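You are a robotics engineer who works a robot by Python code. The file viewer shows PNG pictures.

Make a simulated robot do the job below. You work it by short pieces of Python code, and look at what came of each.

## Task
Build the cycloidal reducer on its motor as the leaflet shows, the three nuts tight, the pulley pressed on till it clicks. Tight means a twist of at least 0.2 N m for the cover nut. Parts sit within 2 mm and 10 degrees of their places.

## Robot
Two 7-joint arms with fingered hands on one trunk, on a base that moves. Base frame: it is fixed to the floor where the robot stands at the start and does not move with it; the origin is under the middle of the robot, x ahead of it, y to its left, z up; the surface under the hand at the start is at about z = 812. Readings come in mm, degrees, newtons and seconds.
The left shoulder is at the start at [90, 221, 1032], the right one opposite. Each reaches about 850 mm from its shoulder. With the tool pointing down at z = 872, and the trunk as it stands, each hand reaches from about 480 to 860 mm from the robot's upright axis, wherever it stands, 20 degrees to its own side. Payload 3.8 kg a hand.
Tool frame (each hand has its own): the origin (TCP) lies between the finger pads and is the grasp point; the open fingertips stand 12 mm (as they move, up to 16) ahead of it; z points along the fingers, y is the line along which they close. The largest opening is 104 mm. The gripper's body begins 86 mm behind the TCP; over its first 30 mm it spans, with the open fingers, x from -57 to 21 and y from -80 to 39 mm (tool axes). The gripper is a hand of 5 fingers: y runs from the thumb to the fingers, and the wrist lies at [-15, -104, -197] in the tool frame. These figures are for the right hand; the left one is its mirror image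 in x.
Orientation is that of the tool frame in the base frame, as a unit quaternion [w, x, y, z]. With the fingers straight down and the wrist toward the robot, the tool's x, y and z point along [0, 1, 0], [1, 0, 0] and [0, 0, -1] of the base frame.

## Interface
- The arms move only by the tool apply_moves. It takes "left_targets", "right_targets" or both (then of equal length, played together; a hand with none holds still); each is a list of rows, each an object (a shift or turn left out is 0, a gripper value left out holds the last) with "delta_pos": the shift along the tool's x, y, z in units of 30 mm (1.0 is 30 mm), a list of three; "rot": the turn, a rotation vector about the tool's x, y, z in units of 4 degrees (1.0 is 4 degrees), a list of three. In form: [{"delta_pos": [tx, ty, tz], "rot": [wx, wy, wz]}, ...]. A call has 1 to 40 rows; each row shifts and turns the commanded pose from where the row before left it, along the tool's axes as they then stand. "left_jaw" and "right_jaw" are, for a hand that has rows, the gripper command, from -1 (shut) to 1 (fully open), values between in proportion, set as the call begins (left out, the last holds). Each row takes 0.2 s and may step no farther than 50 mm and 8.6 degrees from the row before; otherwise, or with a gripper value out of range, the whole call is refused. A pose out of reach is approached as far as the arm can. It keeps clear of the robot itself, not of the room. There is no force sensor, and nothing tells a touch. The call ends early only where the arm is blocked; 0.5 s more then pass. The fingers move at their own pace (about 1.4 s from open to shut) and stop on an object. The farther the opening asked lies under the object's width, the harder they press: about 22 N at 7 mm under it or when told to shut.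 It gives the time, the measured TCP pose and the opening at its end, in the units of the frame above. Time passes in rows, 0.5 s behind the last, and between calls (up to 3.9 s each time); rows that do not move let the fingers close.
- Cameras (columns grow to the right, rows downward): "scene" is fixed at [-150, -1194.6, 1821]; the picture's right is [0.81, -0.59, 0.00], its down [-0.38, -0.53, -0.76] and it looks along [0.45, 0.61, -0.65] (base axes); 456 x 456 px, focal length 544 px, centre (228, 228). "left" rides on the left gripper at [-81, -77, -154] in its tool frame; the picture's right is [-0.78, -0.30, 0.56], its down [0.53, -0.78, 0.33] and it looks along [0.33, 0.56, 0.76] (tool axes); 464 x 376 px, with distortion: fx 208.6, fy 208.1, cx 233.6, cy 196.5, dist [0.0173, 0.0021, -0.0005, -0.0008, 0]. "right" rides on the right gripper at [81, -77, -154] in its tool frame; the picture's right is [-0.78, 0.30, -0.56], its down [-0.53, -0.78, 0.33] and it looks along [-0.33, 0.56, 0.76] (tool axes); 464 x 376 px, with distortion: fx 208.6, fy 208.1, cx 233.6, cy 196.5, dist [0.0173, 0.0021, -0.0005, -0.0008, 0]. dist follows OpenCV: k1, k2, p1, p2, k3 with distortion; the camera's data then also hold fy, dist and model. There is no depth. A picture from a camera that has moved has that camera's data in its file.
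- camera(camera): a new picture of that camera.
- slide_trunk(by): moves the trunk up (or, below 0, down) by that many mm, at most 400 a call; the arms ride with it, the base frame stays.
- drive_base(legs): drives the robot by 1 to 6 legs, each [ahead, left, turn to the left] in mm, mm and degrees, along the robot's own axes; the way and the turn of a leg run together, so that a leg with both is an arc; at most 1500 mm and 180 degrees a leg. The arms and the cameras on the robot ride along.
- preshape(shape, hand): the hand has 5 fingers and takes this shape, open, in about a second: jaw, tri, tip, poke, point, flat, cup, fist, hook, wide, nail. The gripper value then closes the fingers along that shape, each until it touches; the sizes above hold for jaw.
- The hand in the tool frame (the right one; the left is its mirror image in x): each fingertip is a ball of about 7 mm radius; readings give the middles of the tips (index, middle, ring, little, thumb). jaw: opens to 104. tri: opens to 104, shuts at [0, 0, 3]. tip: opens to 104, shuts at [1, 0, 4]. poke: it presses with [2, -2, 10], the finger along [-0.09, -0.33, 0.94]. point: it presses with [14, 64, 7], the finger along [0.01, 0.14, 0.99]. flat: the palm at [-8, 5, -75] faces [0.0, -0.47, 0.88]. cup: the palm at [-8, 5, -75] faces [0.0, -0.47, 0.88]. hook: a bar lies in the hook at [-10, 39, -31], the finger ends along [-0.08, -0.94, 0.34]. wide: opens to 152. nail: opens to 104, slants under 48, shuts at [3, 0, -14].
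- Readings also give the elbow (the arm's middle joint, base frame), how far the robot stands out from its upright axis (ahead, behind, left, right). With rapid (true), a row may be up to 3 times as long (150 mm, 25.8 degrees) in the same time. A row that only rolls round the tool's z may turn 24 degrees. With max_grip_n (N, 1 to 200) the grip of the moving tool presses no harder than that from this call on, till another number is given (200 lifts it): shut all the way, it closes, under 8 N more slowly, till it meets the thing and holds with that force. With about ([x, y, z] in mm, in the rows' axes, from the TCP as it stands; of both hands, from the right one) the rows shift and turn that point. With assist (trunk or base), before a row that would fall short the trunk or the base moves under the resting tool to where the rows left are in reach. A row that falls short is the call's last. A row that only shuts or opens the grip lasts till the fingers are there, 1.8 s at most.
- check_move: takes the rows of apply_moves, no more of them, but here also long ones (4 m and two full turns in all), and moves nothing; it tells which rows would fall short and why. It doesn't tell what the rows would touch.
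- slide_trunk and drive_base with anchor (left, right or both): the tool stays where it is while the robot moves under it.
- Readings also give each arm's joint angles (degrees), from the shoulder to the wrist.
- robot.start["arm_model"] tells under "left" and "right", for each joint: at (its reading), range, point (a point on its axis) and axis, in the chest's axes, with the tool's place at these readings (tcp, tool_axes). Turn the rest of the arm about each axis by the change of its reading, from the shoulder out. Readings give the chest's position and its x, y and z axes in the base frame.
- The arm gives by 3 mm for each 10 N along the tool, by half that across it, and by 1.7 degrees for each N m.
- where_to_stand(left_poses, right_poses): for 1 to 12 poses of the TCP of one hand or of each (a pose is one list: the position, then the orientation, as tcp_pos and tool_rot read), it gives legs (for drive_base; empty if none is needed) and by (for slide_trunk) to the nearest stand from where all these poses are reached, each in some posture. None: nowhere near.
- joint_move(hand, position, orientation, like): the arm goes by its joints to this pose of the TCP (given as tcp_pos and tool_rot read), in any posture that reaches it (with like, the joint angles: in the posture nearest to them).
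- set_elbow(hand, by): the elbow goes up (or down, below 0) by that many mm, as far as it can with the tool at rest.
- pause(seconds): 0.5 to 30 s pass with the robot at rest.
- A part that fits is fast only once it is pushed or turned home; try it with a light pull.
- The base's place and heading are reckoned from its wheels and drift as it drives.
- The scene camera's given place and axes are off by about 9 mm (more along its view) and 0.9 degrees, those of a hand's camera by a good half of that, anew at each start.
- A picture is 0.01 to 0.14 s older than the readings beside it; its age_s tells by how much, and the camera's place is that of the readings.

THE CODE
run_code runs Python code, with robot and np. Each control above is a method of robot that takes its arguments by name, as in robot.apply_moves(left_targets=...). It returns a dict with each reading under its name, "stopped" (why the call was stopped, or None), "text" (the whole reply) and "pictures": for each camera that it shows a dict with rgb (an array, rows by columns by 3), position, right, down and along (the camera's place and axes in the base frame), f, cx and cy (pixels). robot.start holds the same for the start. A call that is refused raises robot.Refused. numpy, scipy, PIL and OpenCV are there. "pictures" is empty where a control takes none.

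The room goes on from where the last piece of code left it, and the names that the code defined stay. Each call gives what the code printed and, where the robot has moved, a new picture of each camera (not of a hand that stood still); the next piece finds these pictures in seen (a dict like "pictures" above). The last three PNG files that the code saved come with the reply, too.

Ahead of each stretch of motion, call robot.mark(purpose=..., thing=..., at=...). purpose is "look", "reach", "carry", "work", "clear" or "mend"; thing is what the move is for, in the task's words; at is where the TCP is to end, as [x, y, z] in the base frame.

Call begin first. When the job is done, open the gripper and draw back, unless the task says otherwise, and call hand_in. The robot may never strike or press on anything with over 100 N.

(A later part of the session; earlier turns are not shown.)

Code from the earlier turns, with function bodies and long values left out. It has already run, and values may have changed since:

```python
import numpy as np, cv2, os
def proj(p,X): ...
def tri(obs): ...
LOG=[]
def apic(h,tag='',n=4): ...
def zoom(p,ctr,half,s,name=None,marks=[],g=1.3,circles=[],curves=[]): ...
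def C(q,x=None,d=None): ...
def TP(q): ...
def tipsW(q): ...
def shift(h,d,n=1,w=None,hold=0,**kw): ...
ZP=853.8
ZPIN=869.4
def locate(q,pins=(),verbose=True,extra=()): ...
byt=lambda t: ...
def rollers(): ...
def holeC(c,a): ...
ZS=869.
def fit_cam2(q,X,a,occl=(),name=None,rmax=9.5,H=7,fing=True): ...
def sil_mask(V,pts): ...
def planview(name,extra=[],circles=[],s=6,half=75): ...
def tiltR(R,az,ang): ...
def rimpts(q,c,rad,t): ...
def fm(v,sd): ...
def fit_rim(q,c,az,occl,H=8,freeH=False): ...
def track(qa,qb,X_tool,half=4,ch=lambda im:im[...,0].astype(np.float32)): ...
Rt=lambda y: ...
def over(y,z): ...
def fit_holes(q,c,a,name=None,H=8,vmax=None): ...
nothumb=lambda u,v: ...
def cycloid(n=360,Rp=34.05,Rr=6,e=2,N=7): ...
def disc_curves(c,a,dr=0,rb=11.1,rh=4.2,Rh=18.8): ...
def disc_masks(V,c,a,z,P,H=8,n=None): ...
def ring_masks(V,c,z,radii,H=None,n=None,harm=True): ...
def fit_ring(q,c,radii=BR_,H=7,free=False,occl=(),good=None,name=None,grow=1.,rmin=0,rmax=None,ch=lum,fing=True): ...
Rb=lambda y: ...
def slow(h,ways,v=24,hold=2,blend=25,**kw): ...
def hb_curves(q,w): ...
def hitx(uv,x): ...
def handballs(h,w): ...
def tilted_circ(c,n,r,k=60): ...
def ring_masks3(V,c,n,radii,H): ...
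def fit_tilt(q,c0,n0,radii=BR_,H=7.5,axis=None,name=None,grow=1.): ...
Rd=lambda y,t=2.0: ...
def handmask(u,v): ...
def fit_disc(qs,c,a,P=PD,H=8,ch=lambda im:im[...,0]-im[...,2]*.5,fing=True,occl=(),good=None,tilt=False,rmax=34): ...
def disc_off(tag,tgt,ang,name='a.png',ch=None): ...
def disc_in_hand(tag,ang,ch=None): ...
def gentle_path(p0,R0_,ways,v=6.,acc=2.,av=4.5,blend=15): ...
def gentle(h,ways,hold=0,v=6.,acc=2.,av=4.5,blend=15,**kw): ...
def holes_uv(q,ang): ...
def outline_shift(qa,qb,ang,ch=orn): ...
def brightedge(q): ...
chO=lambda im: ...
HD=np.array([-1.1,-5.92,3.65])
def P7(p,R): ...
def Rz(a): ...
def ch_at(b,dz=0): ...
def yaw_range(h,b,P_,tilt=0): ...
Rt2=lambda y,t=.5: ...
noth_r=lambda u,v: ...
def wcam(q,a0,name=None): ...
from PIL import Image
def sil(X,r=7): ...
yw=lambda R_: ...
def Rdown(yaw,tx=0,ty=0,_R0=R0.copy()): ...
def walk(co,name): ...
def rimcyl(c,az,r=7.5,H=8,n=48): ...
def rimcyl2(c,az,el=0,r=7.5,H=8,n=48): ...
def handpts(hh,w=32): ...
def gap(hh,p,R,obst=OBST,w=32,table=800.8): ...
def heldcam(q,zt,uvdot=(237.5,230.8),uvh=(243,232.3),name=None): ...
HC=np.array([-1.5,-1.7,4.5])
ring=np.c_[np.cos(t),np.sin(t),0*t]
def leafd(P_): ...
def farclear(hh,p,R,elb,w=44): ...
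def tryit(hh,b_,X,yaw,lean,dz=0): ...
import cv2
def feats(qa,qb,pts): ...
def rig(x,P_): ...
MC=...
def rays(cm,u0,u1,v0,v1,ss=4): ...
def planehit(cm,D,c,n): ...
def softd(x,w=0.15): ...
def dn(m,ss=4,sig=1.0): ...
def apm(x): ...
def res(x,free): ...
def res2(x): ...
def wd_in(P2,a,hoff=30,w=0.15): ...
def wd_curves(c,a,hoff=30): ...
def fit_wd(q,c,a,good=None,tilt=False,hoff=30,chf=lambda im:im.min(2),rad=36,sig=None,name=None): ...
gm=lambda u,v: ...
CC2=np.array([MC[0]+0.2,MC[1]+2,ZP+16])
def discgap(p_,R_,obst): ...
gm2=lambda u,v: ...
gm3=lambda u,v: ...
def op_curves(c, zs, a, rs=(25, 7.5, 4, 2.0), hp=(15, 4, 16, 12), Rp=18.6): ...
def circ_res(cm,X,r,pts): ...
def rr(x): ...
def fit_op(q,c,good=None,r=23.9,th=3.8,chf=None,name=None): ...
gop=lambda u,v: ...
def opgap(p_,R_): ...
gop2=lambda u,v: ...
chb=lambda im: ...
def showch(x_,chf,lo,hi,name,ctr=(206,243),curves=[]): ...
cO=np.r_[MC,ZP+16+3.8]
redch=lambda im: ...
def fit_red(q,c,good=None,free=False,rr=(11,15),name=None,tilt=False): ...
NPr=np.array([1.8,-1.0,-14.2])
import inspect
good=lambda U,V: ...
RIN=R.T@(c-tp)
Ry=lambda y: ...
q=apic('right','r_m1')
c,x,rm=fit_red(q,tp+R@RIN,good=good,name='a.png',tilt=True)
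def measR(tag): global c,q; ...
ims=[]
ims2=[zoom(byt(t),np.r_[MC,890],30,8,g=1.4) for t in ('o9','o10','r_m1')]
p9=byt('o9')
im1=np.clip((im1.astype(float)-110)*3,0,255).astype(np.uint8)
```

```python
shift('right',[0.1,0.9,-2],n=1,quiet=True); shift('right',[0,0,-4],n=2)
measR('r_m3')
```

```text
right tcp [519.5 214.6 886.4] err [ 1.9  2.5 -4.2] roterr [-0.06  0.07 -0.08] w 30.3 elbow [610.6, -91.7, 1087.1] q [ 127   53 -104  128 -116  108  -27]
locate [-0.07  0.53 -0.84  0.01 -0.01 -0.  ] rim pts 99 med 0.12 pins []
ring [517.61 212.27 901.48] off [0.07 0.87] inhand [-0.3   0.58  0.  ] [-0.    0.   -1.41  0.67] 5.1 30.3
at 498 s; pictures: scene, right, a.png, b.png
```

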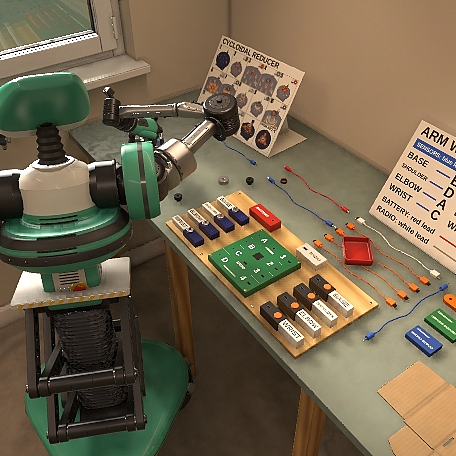

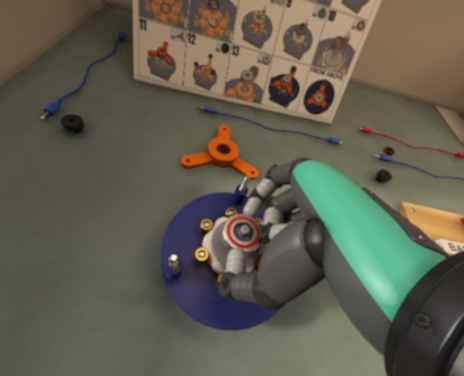

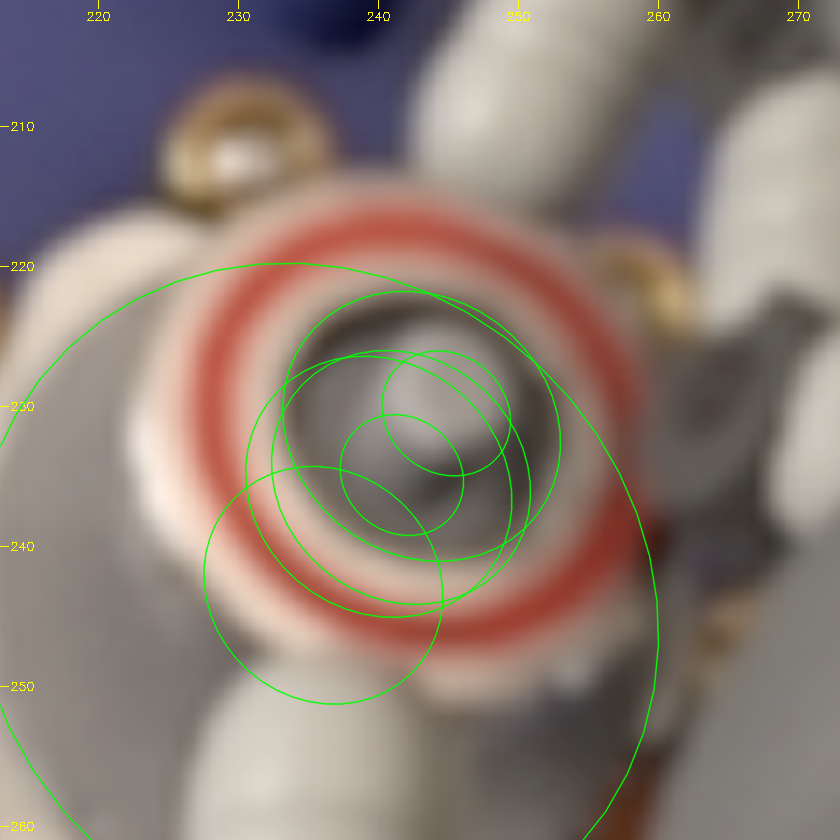

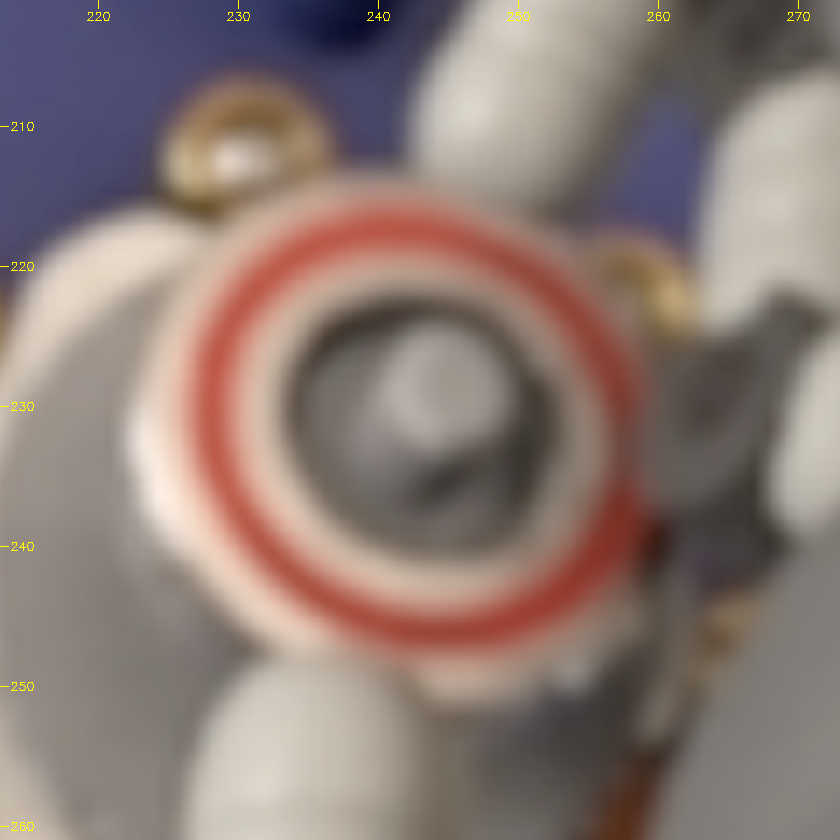

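```python
shift('right',[0,-0.3,-14],n=5)
measR('r_m4')
```

```text
right tcp [521.  214.1 871.3] err [ 3.4  2.3 -5.3] roterr [-0.07 -0.09 -0.11] w 30.3 elbow [609.5, -94.4, 1083.7] q [ 125   54 -105  129 -118  107  -26]
locate [-0.83  0.33 -0.15  0.01 -0.02 -0.  ] rim pts 100 med 0.14 pins []
ring [518.97 211.34 887.23] off [ 1.44 -0.06] inhand [0.22 0.43 0.  ] [-0.   -0.   -2.75 -3.51] 6.7 30.3
at 500 s; pictures: scene, right, a.png, b.png
```

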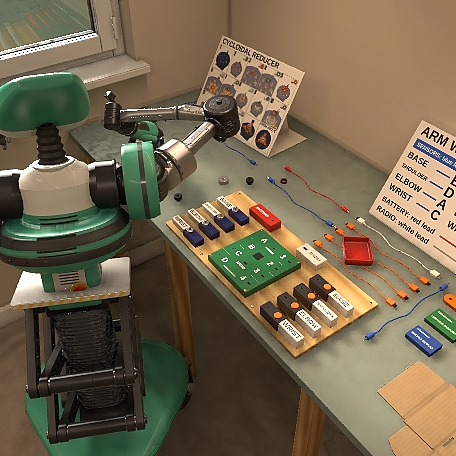

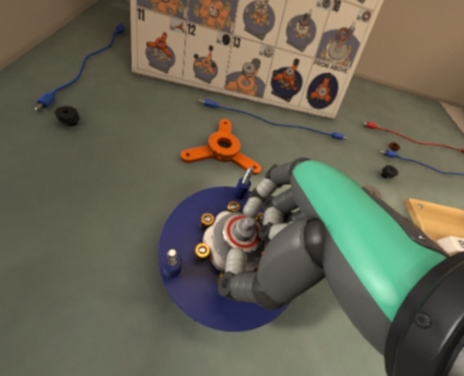

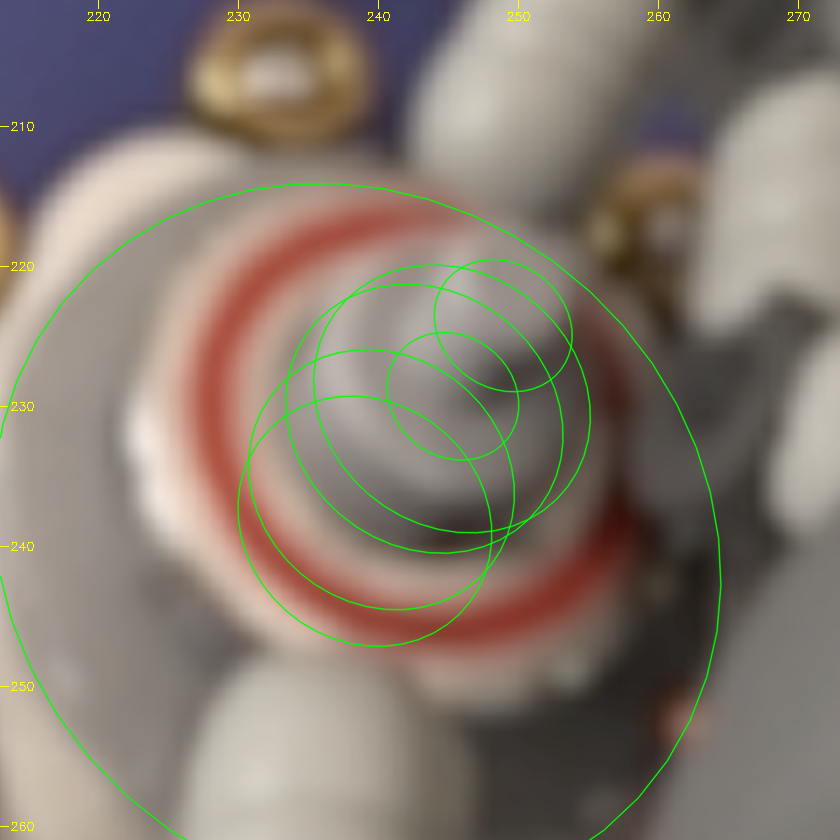

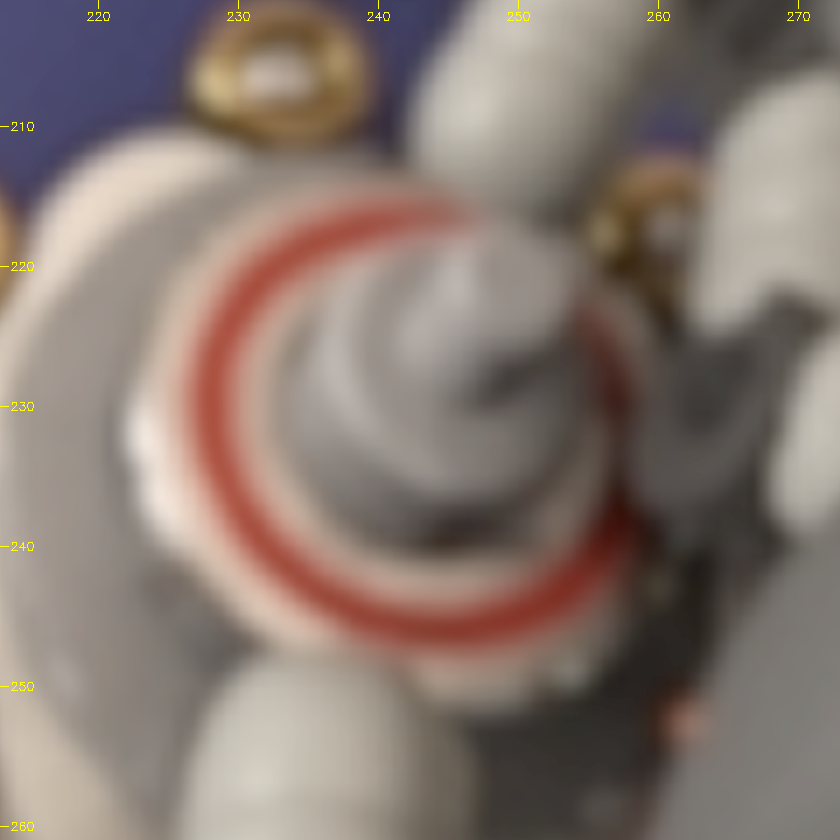

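```python
shift('right',[-1.4,0,-3],n=2)
good=lambda U,V:(U<256)&~((U>243)&(V<232))
measR('r_m5')
```

```text
right tcp [518.9 213.5 869.7] err [ 2.7  1.7 -3.9] roterr [ 0.17 -0.21 -0.05] w 30.3 elbow [610.9, -93.5, 1081.7] q [ 125   54 -105  129 -118  107  -26]
locate [ 0.78 -0.3  -0.28  0.01 -0.01  0.  ] rim pts 100 med 0.15 pins []
ring [519.03 210.98 885.96] off [ 1.5  -0.42] inhand [0.75 0.48 0.  ] [ 0.    0.   -1.19 -2.96] 4.9 30.3
at 500 s; pictures: scene, a.png, b.png
```

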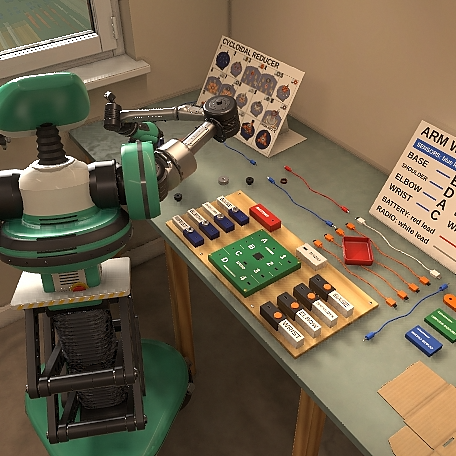

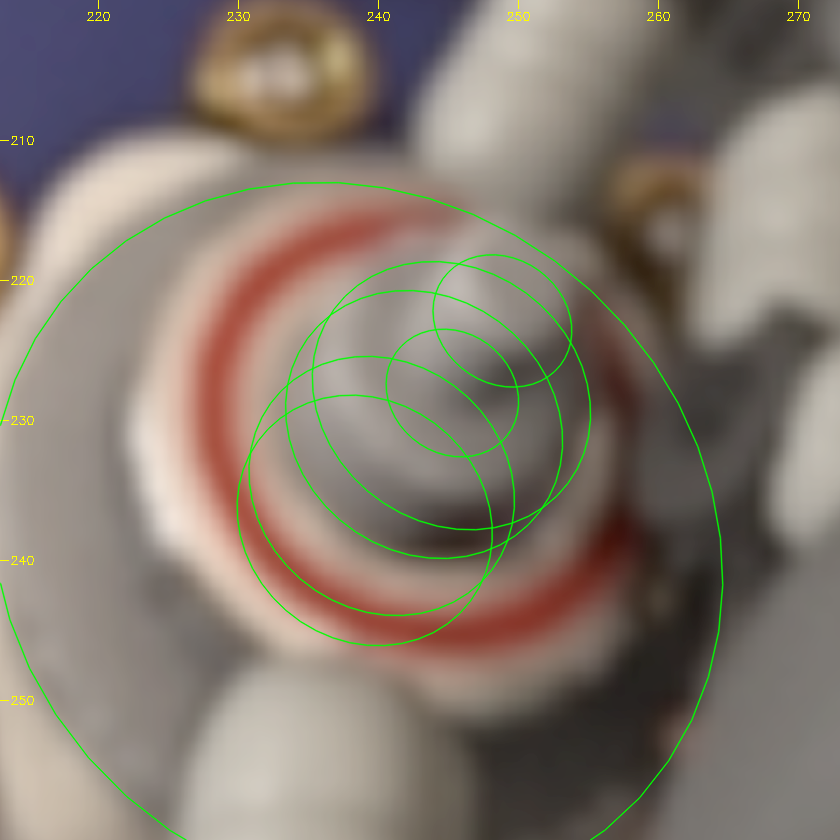

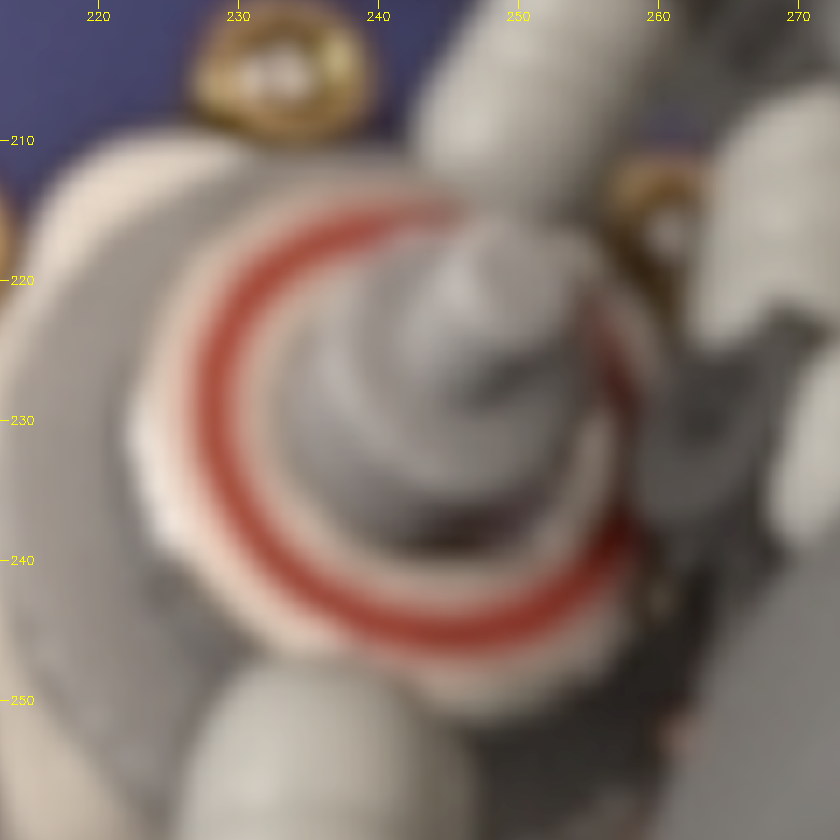

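```python
from scipy.ndimage import map_coordinates
def polar(p,c,r0,r1,n=180,m=60,g=1.3):
    a=np.radians(np.linspace(0,360,n,endpoint=False)); rr=np.linspace(r0,r1,m)
    X=c+np.stack([rr[:,None]*np.cos(a),rr[:,None]*np.sin(a),0*rr[:,None]*a],-1)
    U=np.array(proj(C(p),X.reshape(-1,3))).reshape(m,n,2)
    return np.stack([map_coordinates(p['rgb'][...,k].astype(float),[U[...,1],U[...,0]],order=3) for k in range(3)],-1)
ims=[]
for t in ('o9','r_m1','r_m2','r_m3','r_m4','r_m5'):
    im=polar(byt(t),np.r_[MC,873.6],18,30,n=1440,m=145); im=np.ascontiguousarray(np.clip(im*1.2,0,255).astype(np.uint8))
    cv2.line(im,(0,72),(1440,72),(0,255,0),1)
    for a in range(0,360,30): cv2.putText(im,str(a),(a*4,12),0,0.4,(255,255,0),1)
    ims.append(im)
Image.fromarray(np.vstack(ims)).save('a.png')
```

```text
at 500 s; pictures: a.png
```

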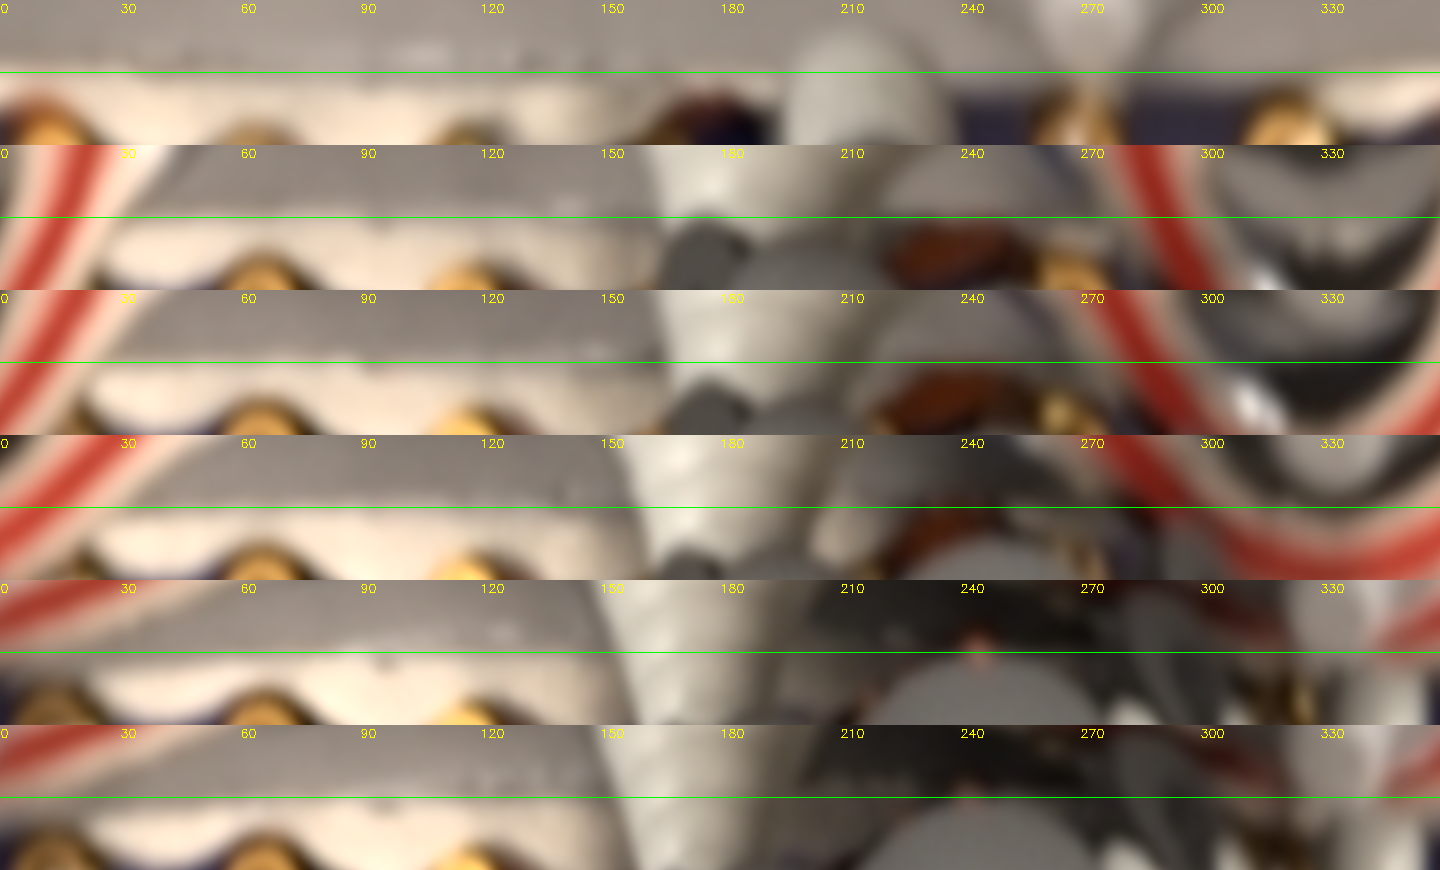

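```python
print(HD,HC,CC2,NPr)
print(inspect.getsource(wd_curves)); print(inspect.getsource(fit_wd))
for t in ['o1','o2','o3','o4','o5','o5b','o6','o7','o8','o9']:
    p=byt(t); print(t,TP(p)[0].round(1),p['tp'],p['w'],p.get('d',np.zeros(6)).round(1), [x.round(1) for x in tipsW(p)])
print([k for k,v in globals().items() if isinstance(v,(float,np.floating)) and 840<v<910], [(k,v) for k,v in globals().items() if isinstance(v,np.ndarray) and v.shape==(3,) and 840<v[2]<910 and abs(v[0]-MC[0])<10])
```

```text
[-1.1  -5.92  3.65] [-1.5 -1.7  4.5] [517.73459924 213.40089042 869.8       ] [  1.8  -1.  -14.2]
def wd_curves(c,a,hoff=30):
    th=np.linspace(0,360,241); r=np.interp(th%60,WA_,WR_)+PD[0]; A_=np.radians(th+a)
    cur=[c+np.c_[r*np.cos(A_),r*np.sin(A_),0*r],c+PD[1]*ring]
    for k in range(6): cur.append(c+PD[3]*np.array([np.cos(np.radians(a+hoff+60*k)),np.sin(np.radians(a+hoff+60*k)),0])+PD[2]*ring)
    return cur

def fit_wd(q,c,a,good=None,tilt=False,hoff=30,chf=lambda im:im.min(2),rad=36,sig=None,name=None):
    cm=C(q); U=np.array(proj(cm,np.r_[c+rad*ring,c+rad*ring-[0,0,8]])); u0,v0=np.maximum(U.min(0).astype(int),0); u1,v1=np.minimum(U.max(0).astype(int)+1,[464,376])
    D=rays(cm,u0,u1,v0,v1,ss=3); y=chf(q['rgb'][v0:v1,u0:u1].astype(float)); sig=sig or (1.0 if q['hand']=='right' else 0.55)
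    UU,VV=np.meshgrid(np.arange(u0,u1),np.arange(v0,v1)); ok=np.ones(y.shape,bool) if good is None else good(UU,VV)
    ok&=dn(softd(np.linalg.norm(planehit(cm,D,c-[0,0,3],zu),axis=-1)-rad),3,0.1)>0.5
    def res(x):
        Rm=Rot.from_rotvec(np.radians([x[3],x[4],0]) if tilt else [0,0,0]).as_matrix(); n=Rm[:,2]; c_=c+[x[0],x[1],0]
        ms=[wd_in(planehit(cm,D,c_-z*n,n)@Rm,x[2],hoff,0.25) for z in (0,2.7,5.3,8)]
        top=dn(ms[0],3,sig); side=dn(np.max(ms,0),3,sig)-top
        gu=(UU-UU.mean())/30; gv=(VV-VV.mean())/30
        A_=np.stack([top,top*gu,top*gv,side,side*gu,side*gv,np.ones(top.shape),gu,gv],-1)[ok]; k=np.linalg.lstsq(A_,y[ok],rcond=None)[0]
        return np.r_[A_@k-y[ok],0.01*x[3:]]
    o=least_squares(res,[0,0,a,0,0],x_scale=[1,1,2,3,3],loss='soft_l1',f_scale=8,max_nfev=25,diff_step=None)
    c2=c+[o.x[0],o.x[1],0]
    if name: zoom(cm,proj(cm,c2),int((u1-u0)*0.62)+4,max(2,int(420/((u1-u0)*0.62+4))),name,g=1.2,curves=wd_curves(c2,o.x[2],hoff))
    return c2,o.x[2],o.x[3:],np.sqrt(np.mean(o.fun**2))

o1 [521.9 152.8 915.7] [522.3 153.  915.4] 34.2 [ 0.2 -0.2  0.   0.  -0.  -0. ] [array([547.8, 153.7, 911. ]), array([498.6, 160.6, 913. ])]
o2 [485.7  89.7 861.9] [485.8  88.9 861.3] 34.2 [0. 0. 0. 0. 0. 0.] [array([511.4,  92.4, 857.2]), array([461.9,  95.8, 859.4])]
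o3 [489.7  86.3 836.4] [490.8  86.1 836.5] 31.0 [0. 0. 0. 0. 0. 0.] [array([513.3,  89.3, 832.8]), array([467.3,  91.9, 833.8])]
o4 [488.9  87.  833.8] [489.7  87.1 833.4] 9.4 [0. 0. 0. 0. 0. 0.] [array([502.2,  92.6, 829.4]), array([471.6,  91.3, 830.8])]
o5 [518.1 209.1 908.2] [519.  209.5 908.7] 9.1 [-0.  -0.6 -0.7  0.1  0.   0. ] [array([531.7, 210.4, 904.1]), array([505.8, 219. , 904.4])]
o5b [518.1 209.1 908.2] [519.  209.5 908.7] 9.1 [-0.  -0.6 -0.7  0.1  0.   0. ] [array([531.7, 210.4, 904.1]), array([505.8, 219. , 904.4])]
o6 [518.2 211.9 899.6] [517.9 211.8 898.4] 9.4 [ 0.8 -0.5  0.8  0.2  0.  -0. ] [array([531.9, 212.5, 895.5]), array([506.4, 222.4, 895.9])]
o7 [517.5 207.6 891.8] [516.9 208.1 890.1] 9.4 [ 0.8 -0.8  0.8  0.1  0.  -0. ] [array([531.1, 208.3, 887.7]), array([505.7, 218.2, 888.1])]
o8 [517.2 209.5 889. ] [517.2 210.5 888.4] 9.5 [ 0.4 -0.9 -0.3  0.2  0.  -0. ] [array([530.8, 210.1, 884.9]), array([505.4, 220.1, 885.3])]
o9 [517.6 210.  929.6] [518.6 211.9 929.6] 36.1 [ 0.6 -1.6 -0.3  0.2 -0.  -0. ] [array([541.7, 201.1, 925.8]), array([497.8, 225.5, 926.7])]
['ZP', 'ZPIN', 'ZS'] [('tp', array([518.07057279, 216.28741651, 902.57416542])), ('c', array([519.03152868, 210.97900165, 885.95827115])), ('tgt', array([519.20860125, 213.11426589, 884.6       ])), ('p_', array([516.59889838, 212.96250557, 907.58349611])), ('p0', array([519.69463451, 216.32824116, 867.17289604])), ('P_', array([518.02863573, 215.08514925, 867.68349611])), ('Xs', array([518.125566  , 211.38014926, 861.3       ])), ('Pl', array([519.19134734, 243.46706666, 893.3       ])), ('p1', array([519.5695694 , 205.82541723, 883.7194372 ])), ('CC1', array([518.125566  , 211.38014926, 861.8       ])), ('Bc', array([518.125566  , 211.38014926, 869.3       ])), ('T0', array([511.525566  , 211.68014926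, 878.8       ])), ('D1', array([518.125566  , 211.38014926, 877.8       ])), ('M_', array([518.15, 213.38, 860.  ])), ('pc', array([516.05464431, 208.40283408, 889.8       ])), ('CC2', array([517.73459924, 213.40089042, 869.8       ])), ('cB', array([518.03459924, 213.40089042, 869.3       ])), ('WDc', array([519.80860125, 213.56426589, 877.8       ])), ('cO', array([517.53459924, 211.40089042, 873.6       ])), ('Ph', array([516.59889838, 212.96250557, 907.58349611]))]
at 500 s; pictures: none, as the robot has not moved
```

```python
print(ZS,ZPIN,ZP)
ims=[]
for t in ('d11','d12','o1','o5'):
    p=byt(t); print(t,C(p)['position'].round(0))
    ims.append(zoom(p,np.r_[MC,870],30,6,g=1.2))
ims2=[]
for t in ('o1','o2','o3','o4'):
    p=byt(t); ims2.append(zoom(p,np.array([491,83,820.]),30,6,g=1.2))
ims3=[]
for t in ('o5','o6','o7','o8'):
    p=byt(t); ims3.append(zoom(p,(228,235),45,4,g=1.2))
Image.fromarray(np.vstack([np.hstack(ims),np.hstack(ims2),np.hstack(ims3)])).save('a.png')
zoom(LOG[2],(315,108),28,16,'b.png');
```

```text
869.0 869.4 853.8
d11 [ 440.  300. 1048.]
d12 [ 443.  316. 1043.]
o1 [ 475.  258. 1071.]
o5 [ 505.  322. 1064.]
at 500 s; pictures: a.png, b.png
```

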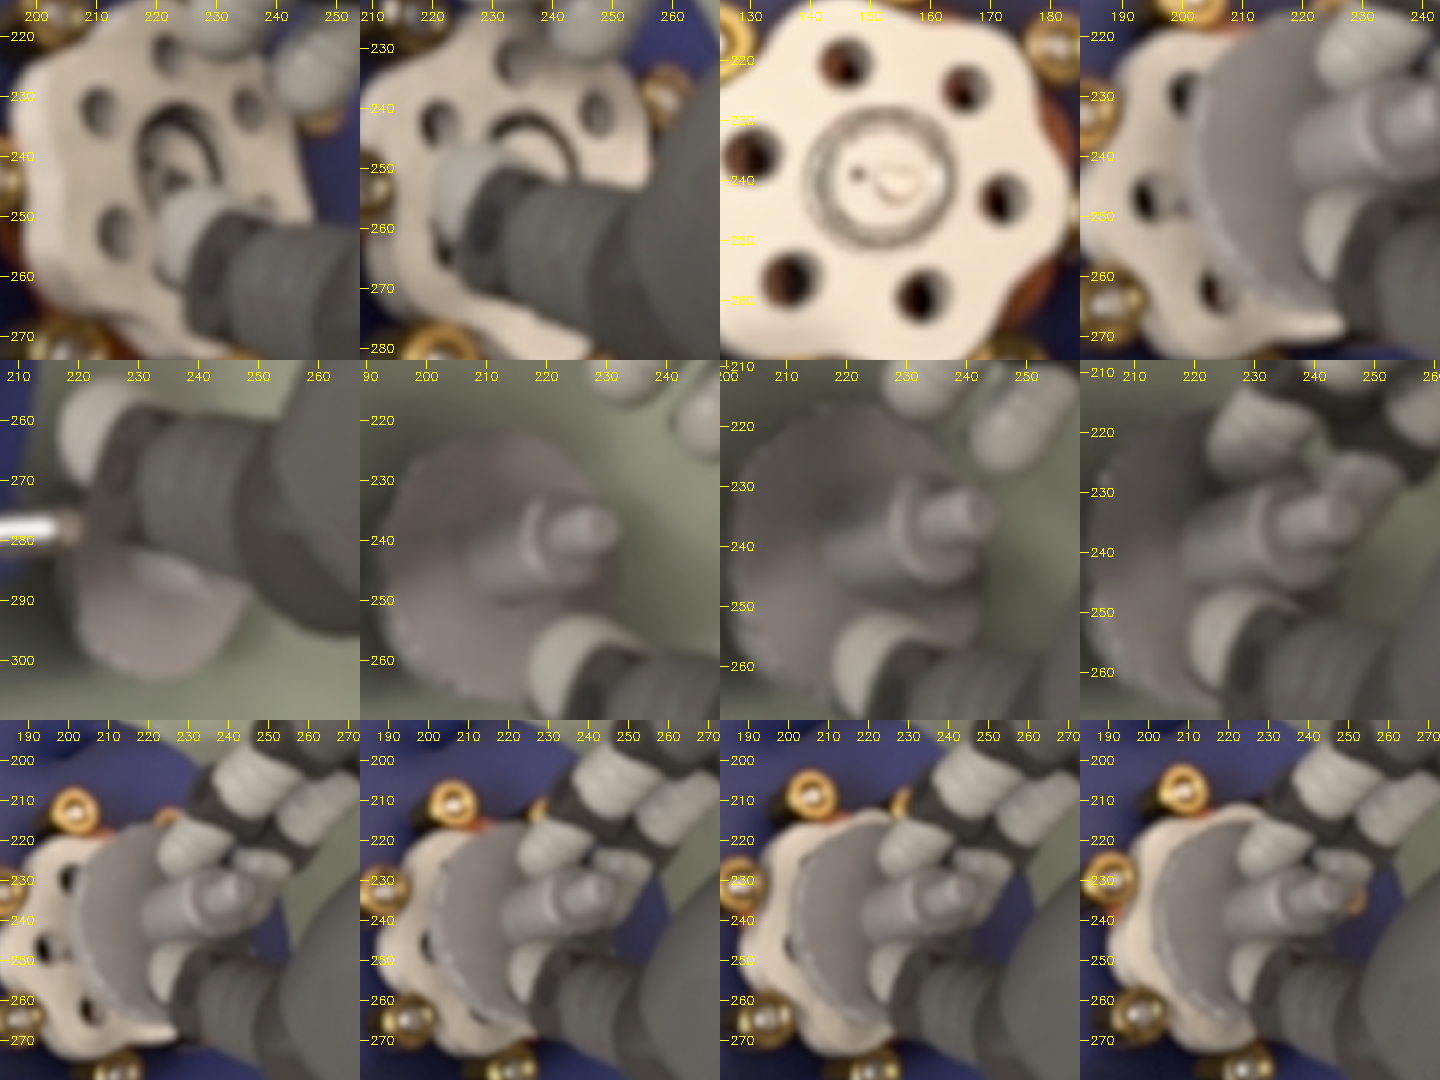

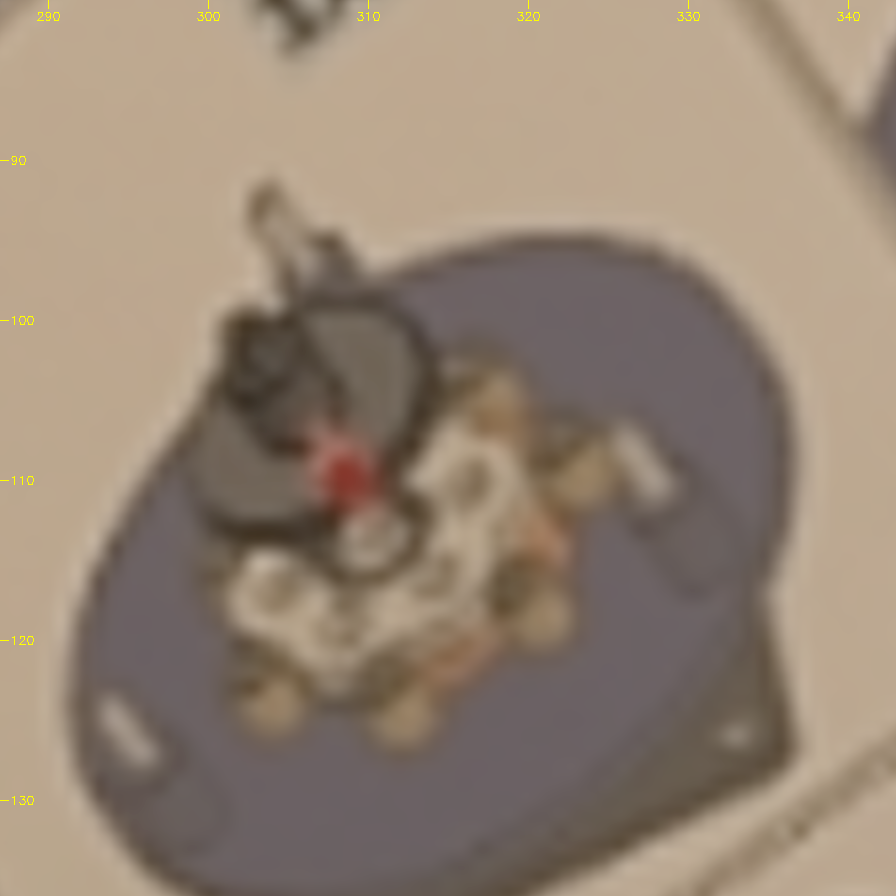

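```python
ims=[]
for t in ('o4','o5','o6','o7','o8'):
    p=byt(t); im=zoom(p,(226,240),30,8,g=1.0); lo,hi=np.percentile(im,[8,80]); ims.append(np.clip((im-lo)/(hi-lo)*220,0,255).astype(np.uint8))
p=byt('o9'); im=zoom(p,(208,245),30,8,g=1.0); lo,hi=np.percentile(im,[8,85]); ims.append(np.clip((im-lo)/(hi-lo)*220,0,255).astype(np.uint8))
Image.fromarray(np.vstack([np.hstack(ims[:3]),np.hstack(ims[3:])])).save('a.png')
X=np.array([491,83,815.])
for i,p in enumerate(LOG[140:],140):
    cm=C(p); d=X-cm['position']; uv=proj(cm,X)
    if d@cm['along']>0 and 15<uv[0]<450 and 15<uv[1]<360 and i>205: print(i,p['hand'],p['tag'],np.round(uv),round(np.linalg.norm(d)),round(np.degrees(np.arcsin(-d[2]/np.linalg.norm(d)))))
```

```text
206 left w32 [429. 335.] 222 82
207 left w33 [432. 334.] 220 82
208 left w34 [437. 332.] 215 82
209 left w35 [437. 333.] 213 82
210 left w36 [435. 330.] 233 83
219 right b7 [270. 359.] 285 46
220 right b8 [271. 354.] 282 46
221 right b9 [273. 354.] 278 46
222 right b10 [258. 349.] 297 49
227 right d5 [278. 314.] 314 45
228 right d6 [278. 316.] 313 45
229 right d7 [279. 316.] 313 45
230 right d8 [262. 313.] 336 49
231 right d9 [278. 311.] 314 45
232 right d10 [280. 307.] 316 45
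233 right d11 [273. 311.] 323 46
234 right d12 [284. 318.] 330 44
235 right o1 [235. 280.] 310 56
236 right o2 [217. 241.] 237 59
237 right o3 [226. 240.] 213 56
238 right o4 [228. 238.] 211 56
239 right o5 [270. 252.] 346 46
240 right o5b [270. 252.] 346 46
241 right o6 [274. 247.] 342 45
242 right o7 [276. 246.] 334 44
243 right o8 [278. 245.] 333 44
244 right o9 [261. 249.] 363 48
251 right r_m1 [319. 297.] 316 56
252 right r_m2 [322. 296.] 307 55
253 right r_m3 [326. 296.] 302 54
254 right r_m4 [333. 295.] 290 53
255 right r_m5 [334. 295.] 288 53
at 500 s; pictures: a.png
```

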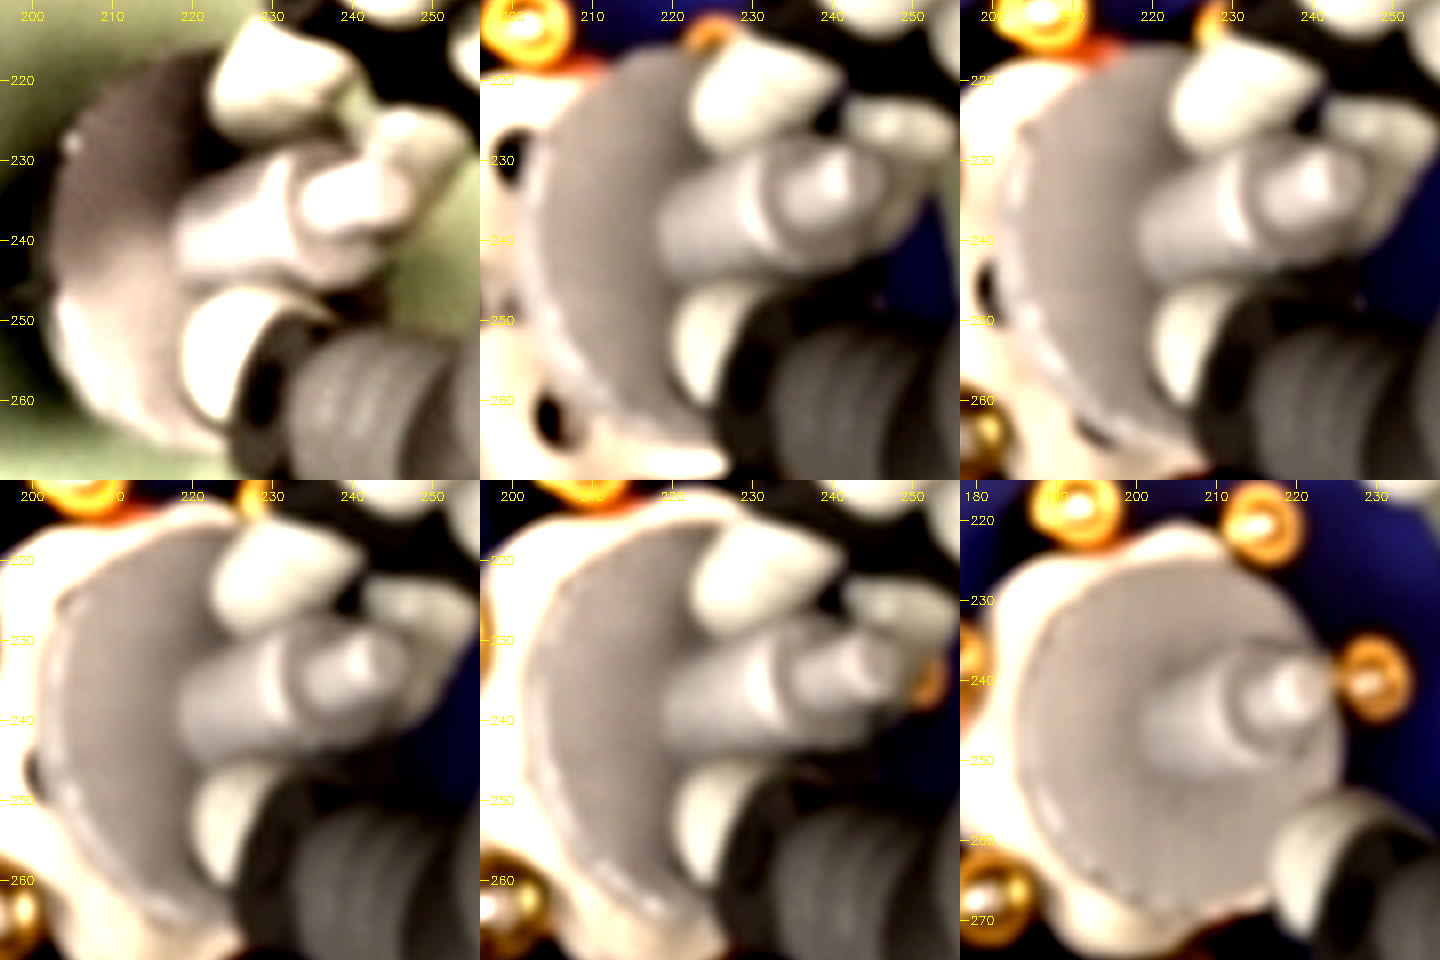

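```python
cO=np.r_[MC,877.0]
shift('right',[-1.3,0.3,-0.5],n=1)
def measR(tag):
    global q,c
    q=apic('right',tag); locate(q); tp,R=TP(q)
    c,x,rm=fit_red(q,np.r_[MC,887.0],good=good,tilt=False); print('ring',c.round(2),'off',(c[:2]-MC).round(2),'inhand',(c-(tp+R@RIN)).round(2),x,round(rm,1),q['w'])
    zoom(q,c,36,12,'a.png',g=1.4,curves=op_curves(cO,859.2,0,rs=(24.3,8.4,4,2),hp=(14,3.8,20,10))[1:6]+[np.r_[MC,887]+r_*ring for r_ in (11,15)])
measR('r_m6')
```

```text
right tcp [516.5 215.1 869.8] err [ 1.6  3.  -3.3] roterr [ 0.03 -0.   -0.18] w 30.3 elbow [610.3, -91.2, 1079.7] q [ 125   53 -105  129 -118  107  -26]
locate [ 0.58 -0.58 -0.3   0.01  0.    0.  ] rim pts 98 med 0.15 pins []
ring [516.64 211.5  887.  ] off [-0.89  0.1 ] inhand [0.17 0.89 1.76] [0. 0. 0. 0.] 5.6 30.3
at 501 s; pictures: scene, a.png
```

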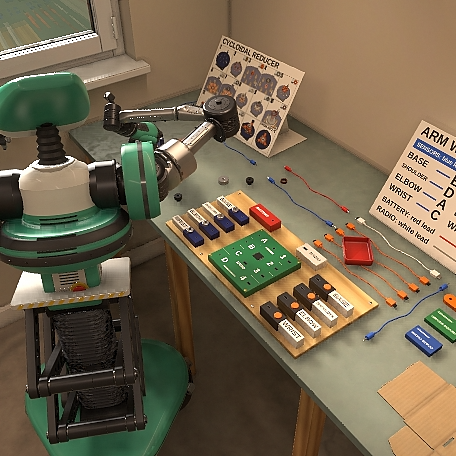

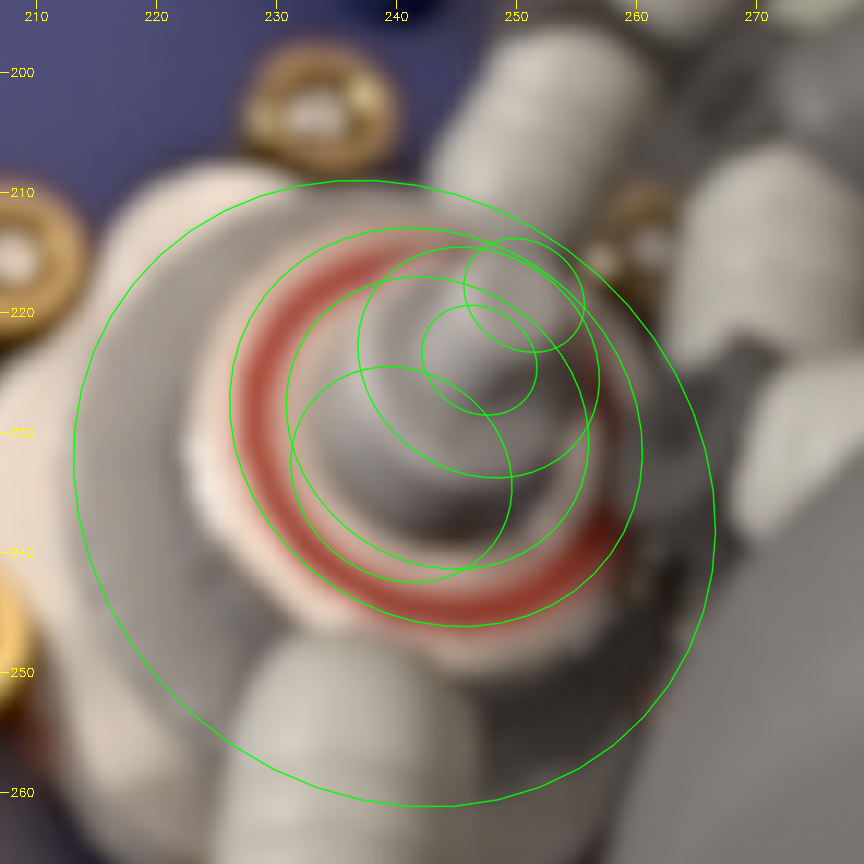

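```python
X=np.array([696.5,229,810.]); cands=[]
for i,p in enumerate(LOG):
    cm=C(p); d=X-cm['position']; uv=proj(cm,X)
    if d@cm['along']>0 and 40<uv[0]<425 and 40<uv[1]<340: cands.append((i,p['hand'],p['tag'],np.round(uv),round(np.linalg.norm(d)),round(np.degrees(np.arcsin(-d[2]/np.linalg.norm(d)))),round(np.degrees(np.arctan2(d[1],d[0])))))
for c_ in sorted(cands,key=lambda c:c[4])[:25]: print(c_)
print()
for c_ in sorted(cands,key=lambda c:c[5])[:8]: print(c_)
ims=[zoom(byt(t),X,55,6,g=1.3) for t in ('o10','r_m6')]
Image.fromarray(np.hstack(ims)).save('a.png')
```

```text
(63, 'left', 'r5h', array([342., 174.]), 174, 63, 41)
(62, 'left', 'r5g', array([344., 175.]), 176, 64, 41)
(61, 'left', 'r5hover', array([353., 188.]), 197, 67, 38)
(197, 'right', 'w23', array([177.,  76.]), 232, 37, 11)
(196, 'right', 'w22', array([176.,  78.]), 235, 38, 10)
(199, 'left', 'w25', array([263., 321.]), 271, 19, 30)
(67, 'left', 'p0in2', array([323., 129.]), 276, 52, 43)
(245, 'right', 'o10', array([136., 178.]), 276, 63, 7)
(68, 'left', 'p0rel', array([324., 130.]), 277, 52, 43)
(66, 'left', 'p0in', array([325., 132.]), 281, 53, 43)
(198, 'left', 'w24', array([155., 314.]), 281, 38, 30)
(65, 'left', 'p0b', array([326., 134.]), 284, 53, 43)
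(64, 'left', 'p0', array([328., 137.]), 286, 54, 43)
(32, 'left', 'e5', array([136., 252.]), 305, 31, 60)
(24, 'left', 'ly6', array([207., 317.]), 309, 38, -8)
(23, 'left', 'ly5', array([207., 317.]), 310, 38, -8)
(209, 'left', 'w35', array([297., 110.]), 313, 44, 33)
(22, 'left', 'ly4', array([209., 316.]), 314, 38, -8)
(208, 'left', 'w34', array([297., 111.]), 314, 44, 32)
(243, 'right', 'o8', array([153., 118.]), 314, 48, -27)
(25, 'left', 'ly7', array([211., 315.]), 315, 39, -8)
(242, 'right', 'o7', array([151., 119.]), 315, 49, -26)
(207, 'left', 'w33', array([300., 113.]), 317, 45, 33)
(206, 'left', 'w32', array([300., 115.]), 318, 45, 33)
(200, 'left', 'w26', array([146., 205.]), 319, 30, 46)

(199, 'left', 'w25', array([263., 321.]), 271, 19, 30)
(146, 'left', 'd2h', array([123., 201.]), 372, 24, -37)
(140, 'left', 'd1g', array([166., 142.]), 365, 25, -28)
(141, 'left', 'd1h', array([162., 139.]), 362, 25, -28)
(145, 'left', 'd2g', array([127., 203.]), 376, 25, -37)
(147, 'left', 'd2u', array([128., 203.]), 377, 25, -37)
(149, 'left', 'd3g', array([130., 199.]), 368, 25, -36)
(150, 'left', 'd3h', array([126., 198.]), 365, 25, -36)
at 501 s; pictures: a.png
```

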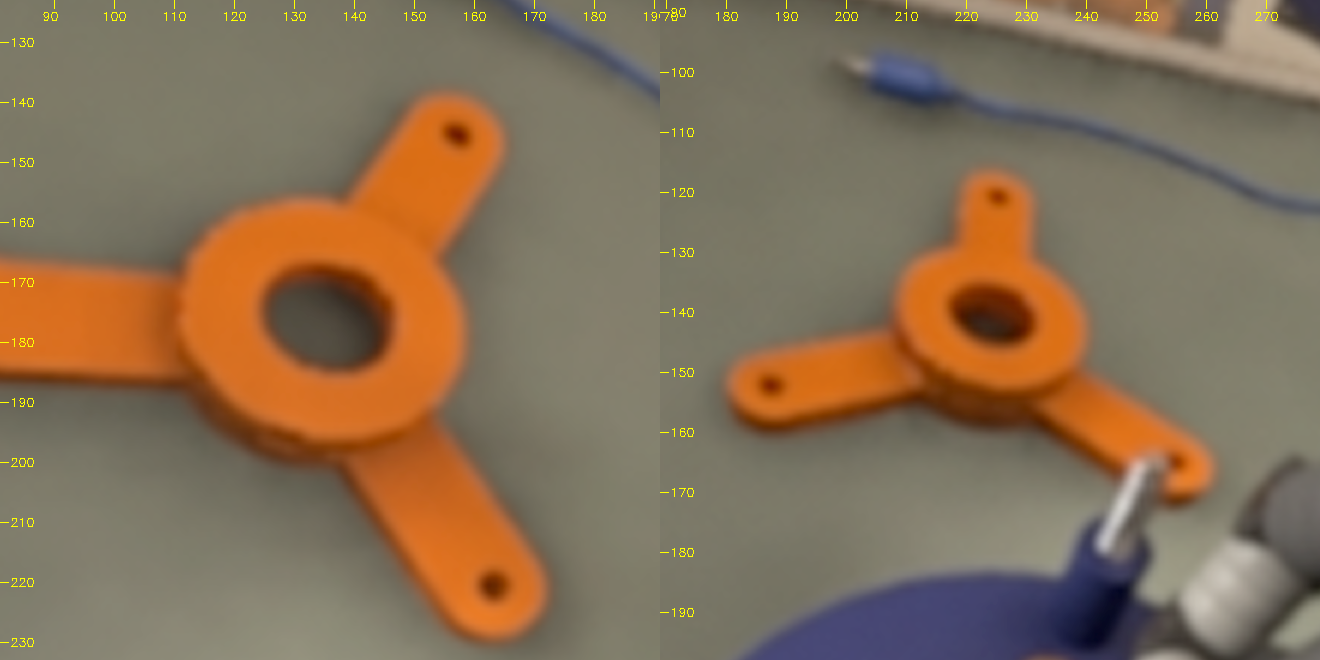

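```python
ims=[zoom(LOG[i],X,hh,s,g=1.3) for i,hh,s in ((63,120,3),(199,60,6),(198,72,5),(197,72,5))]
Image.fromarray(np.vstack([np.hstack(ims[:2]),np.hstack(ims[2:])])).save('a.png')
```

```text
at 501 s; pictures: a.png
```

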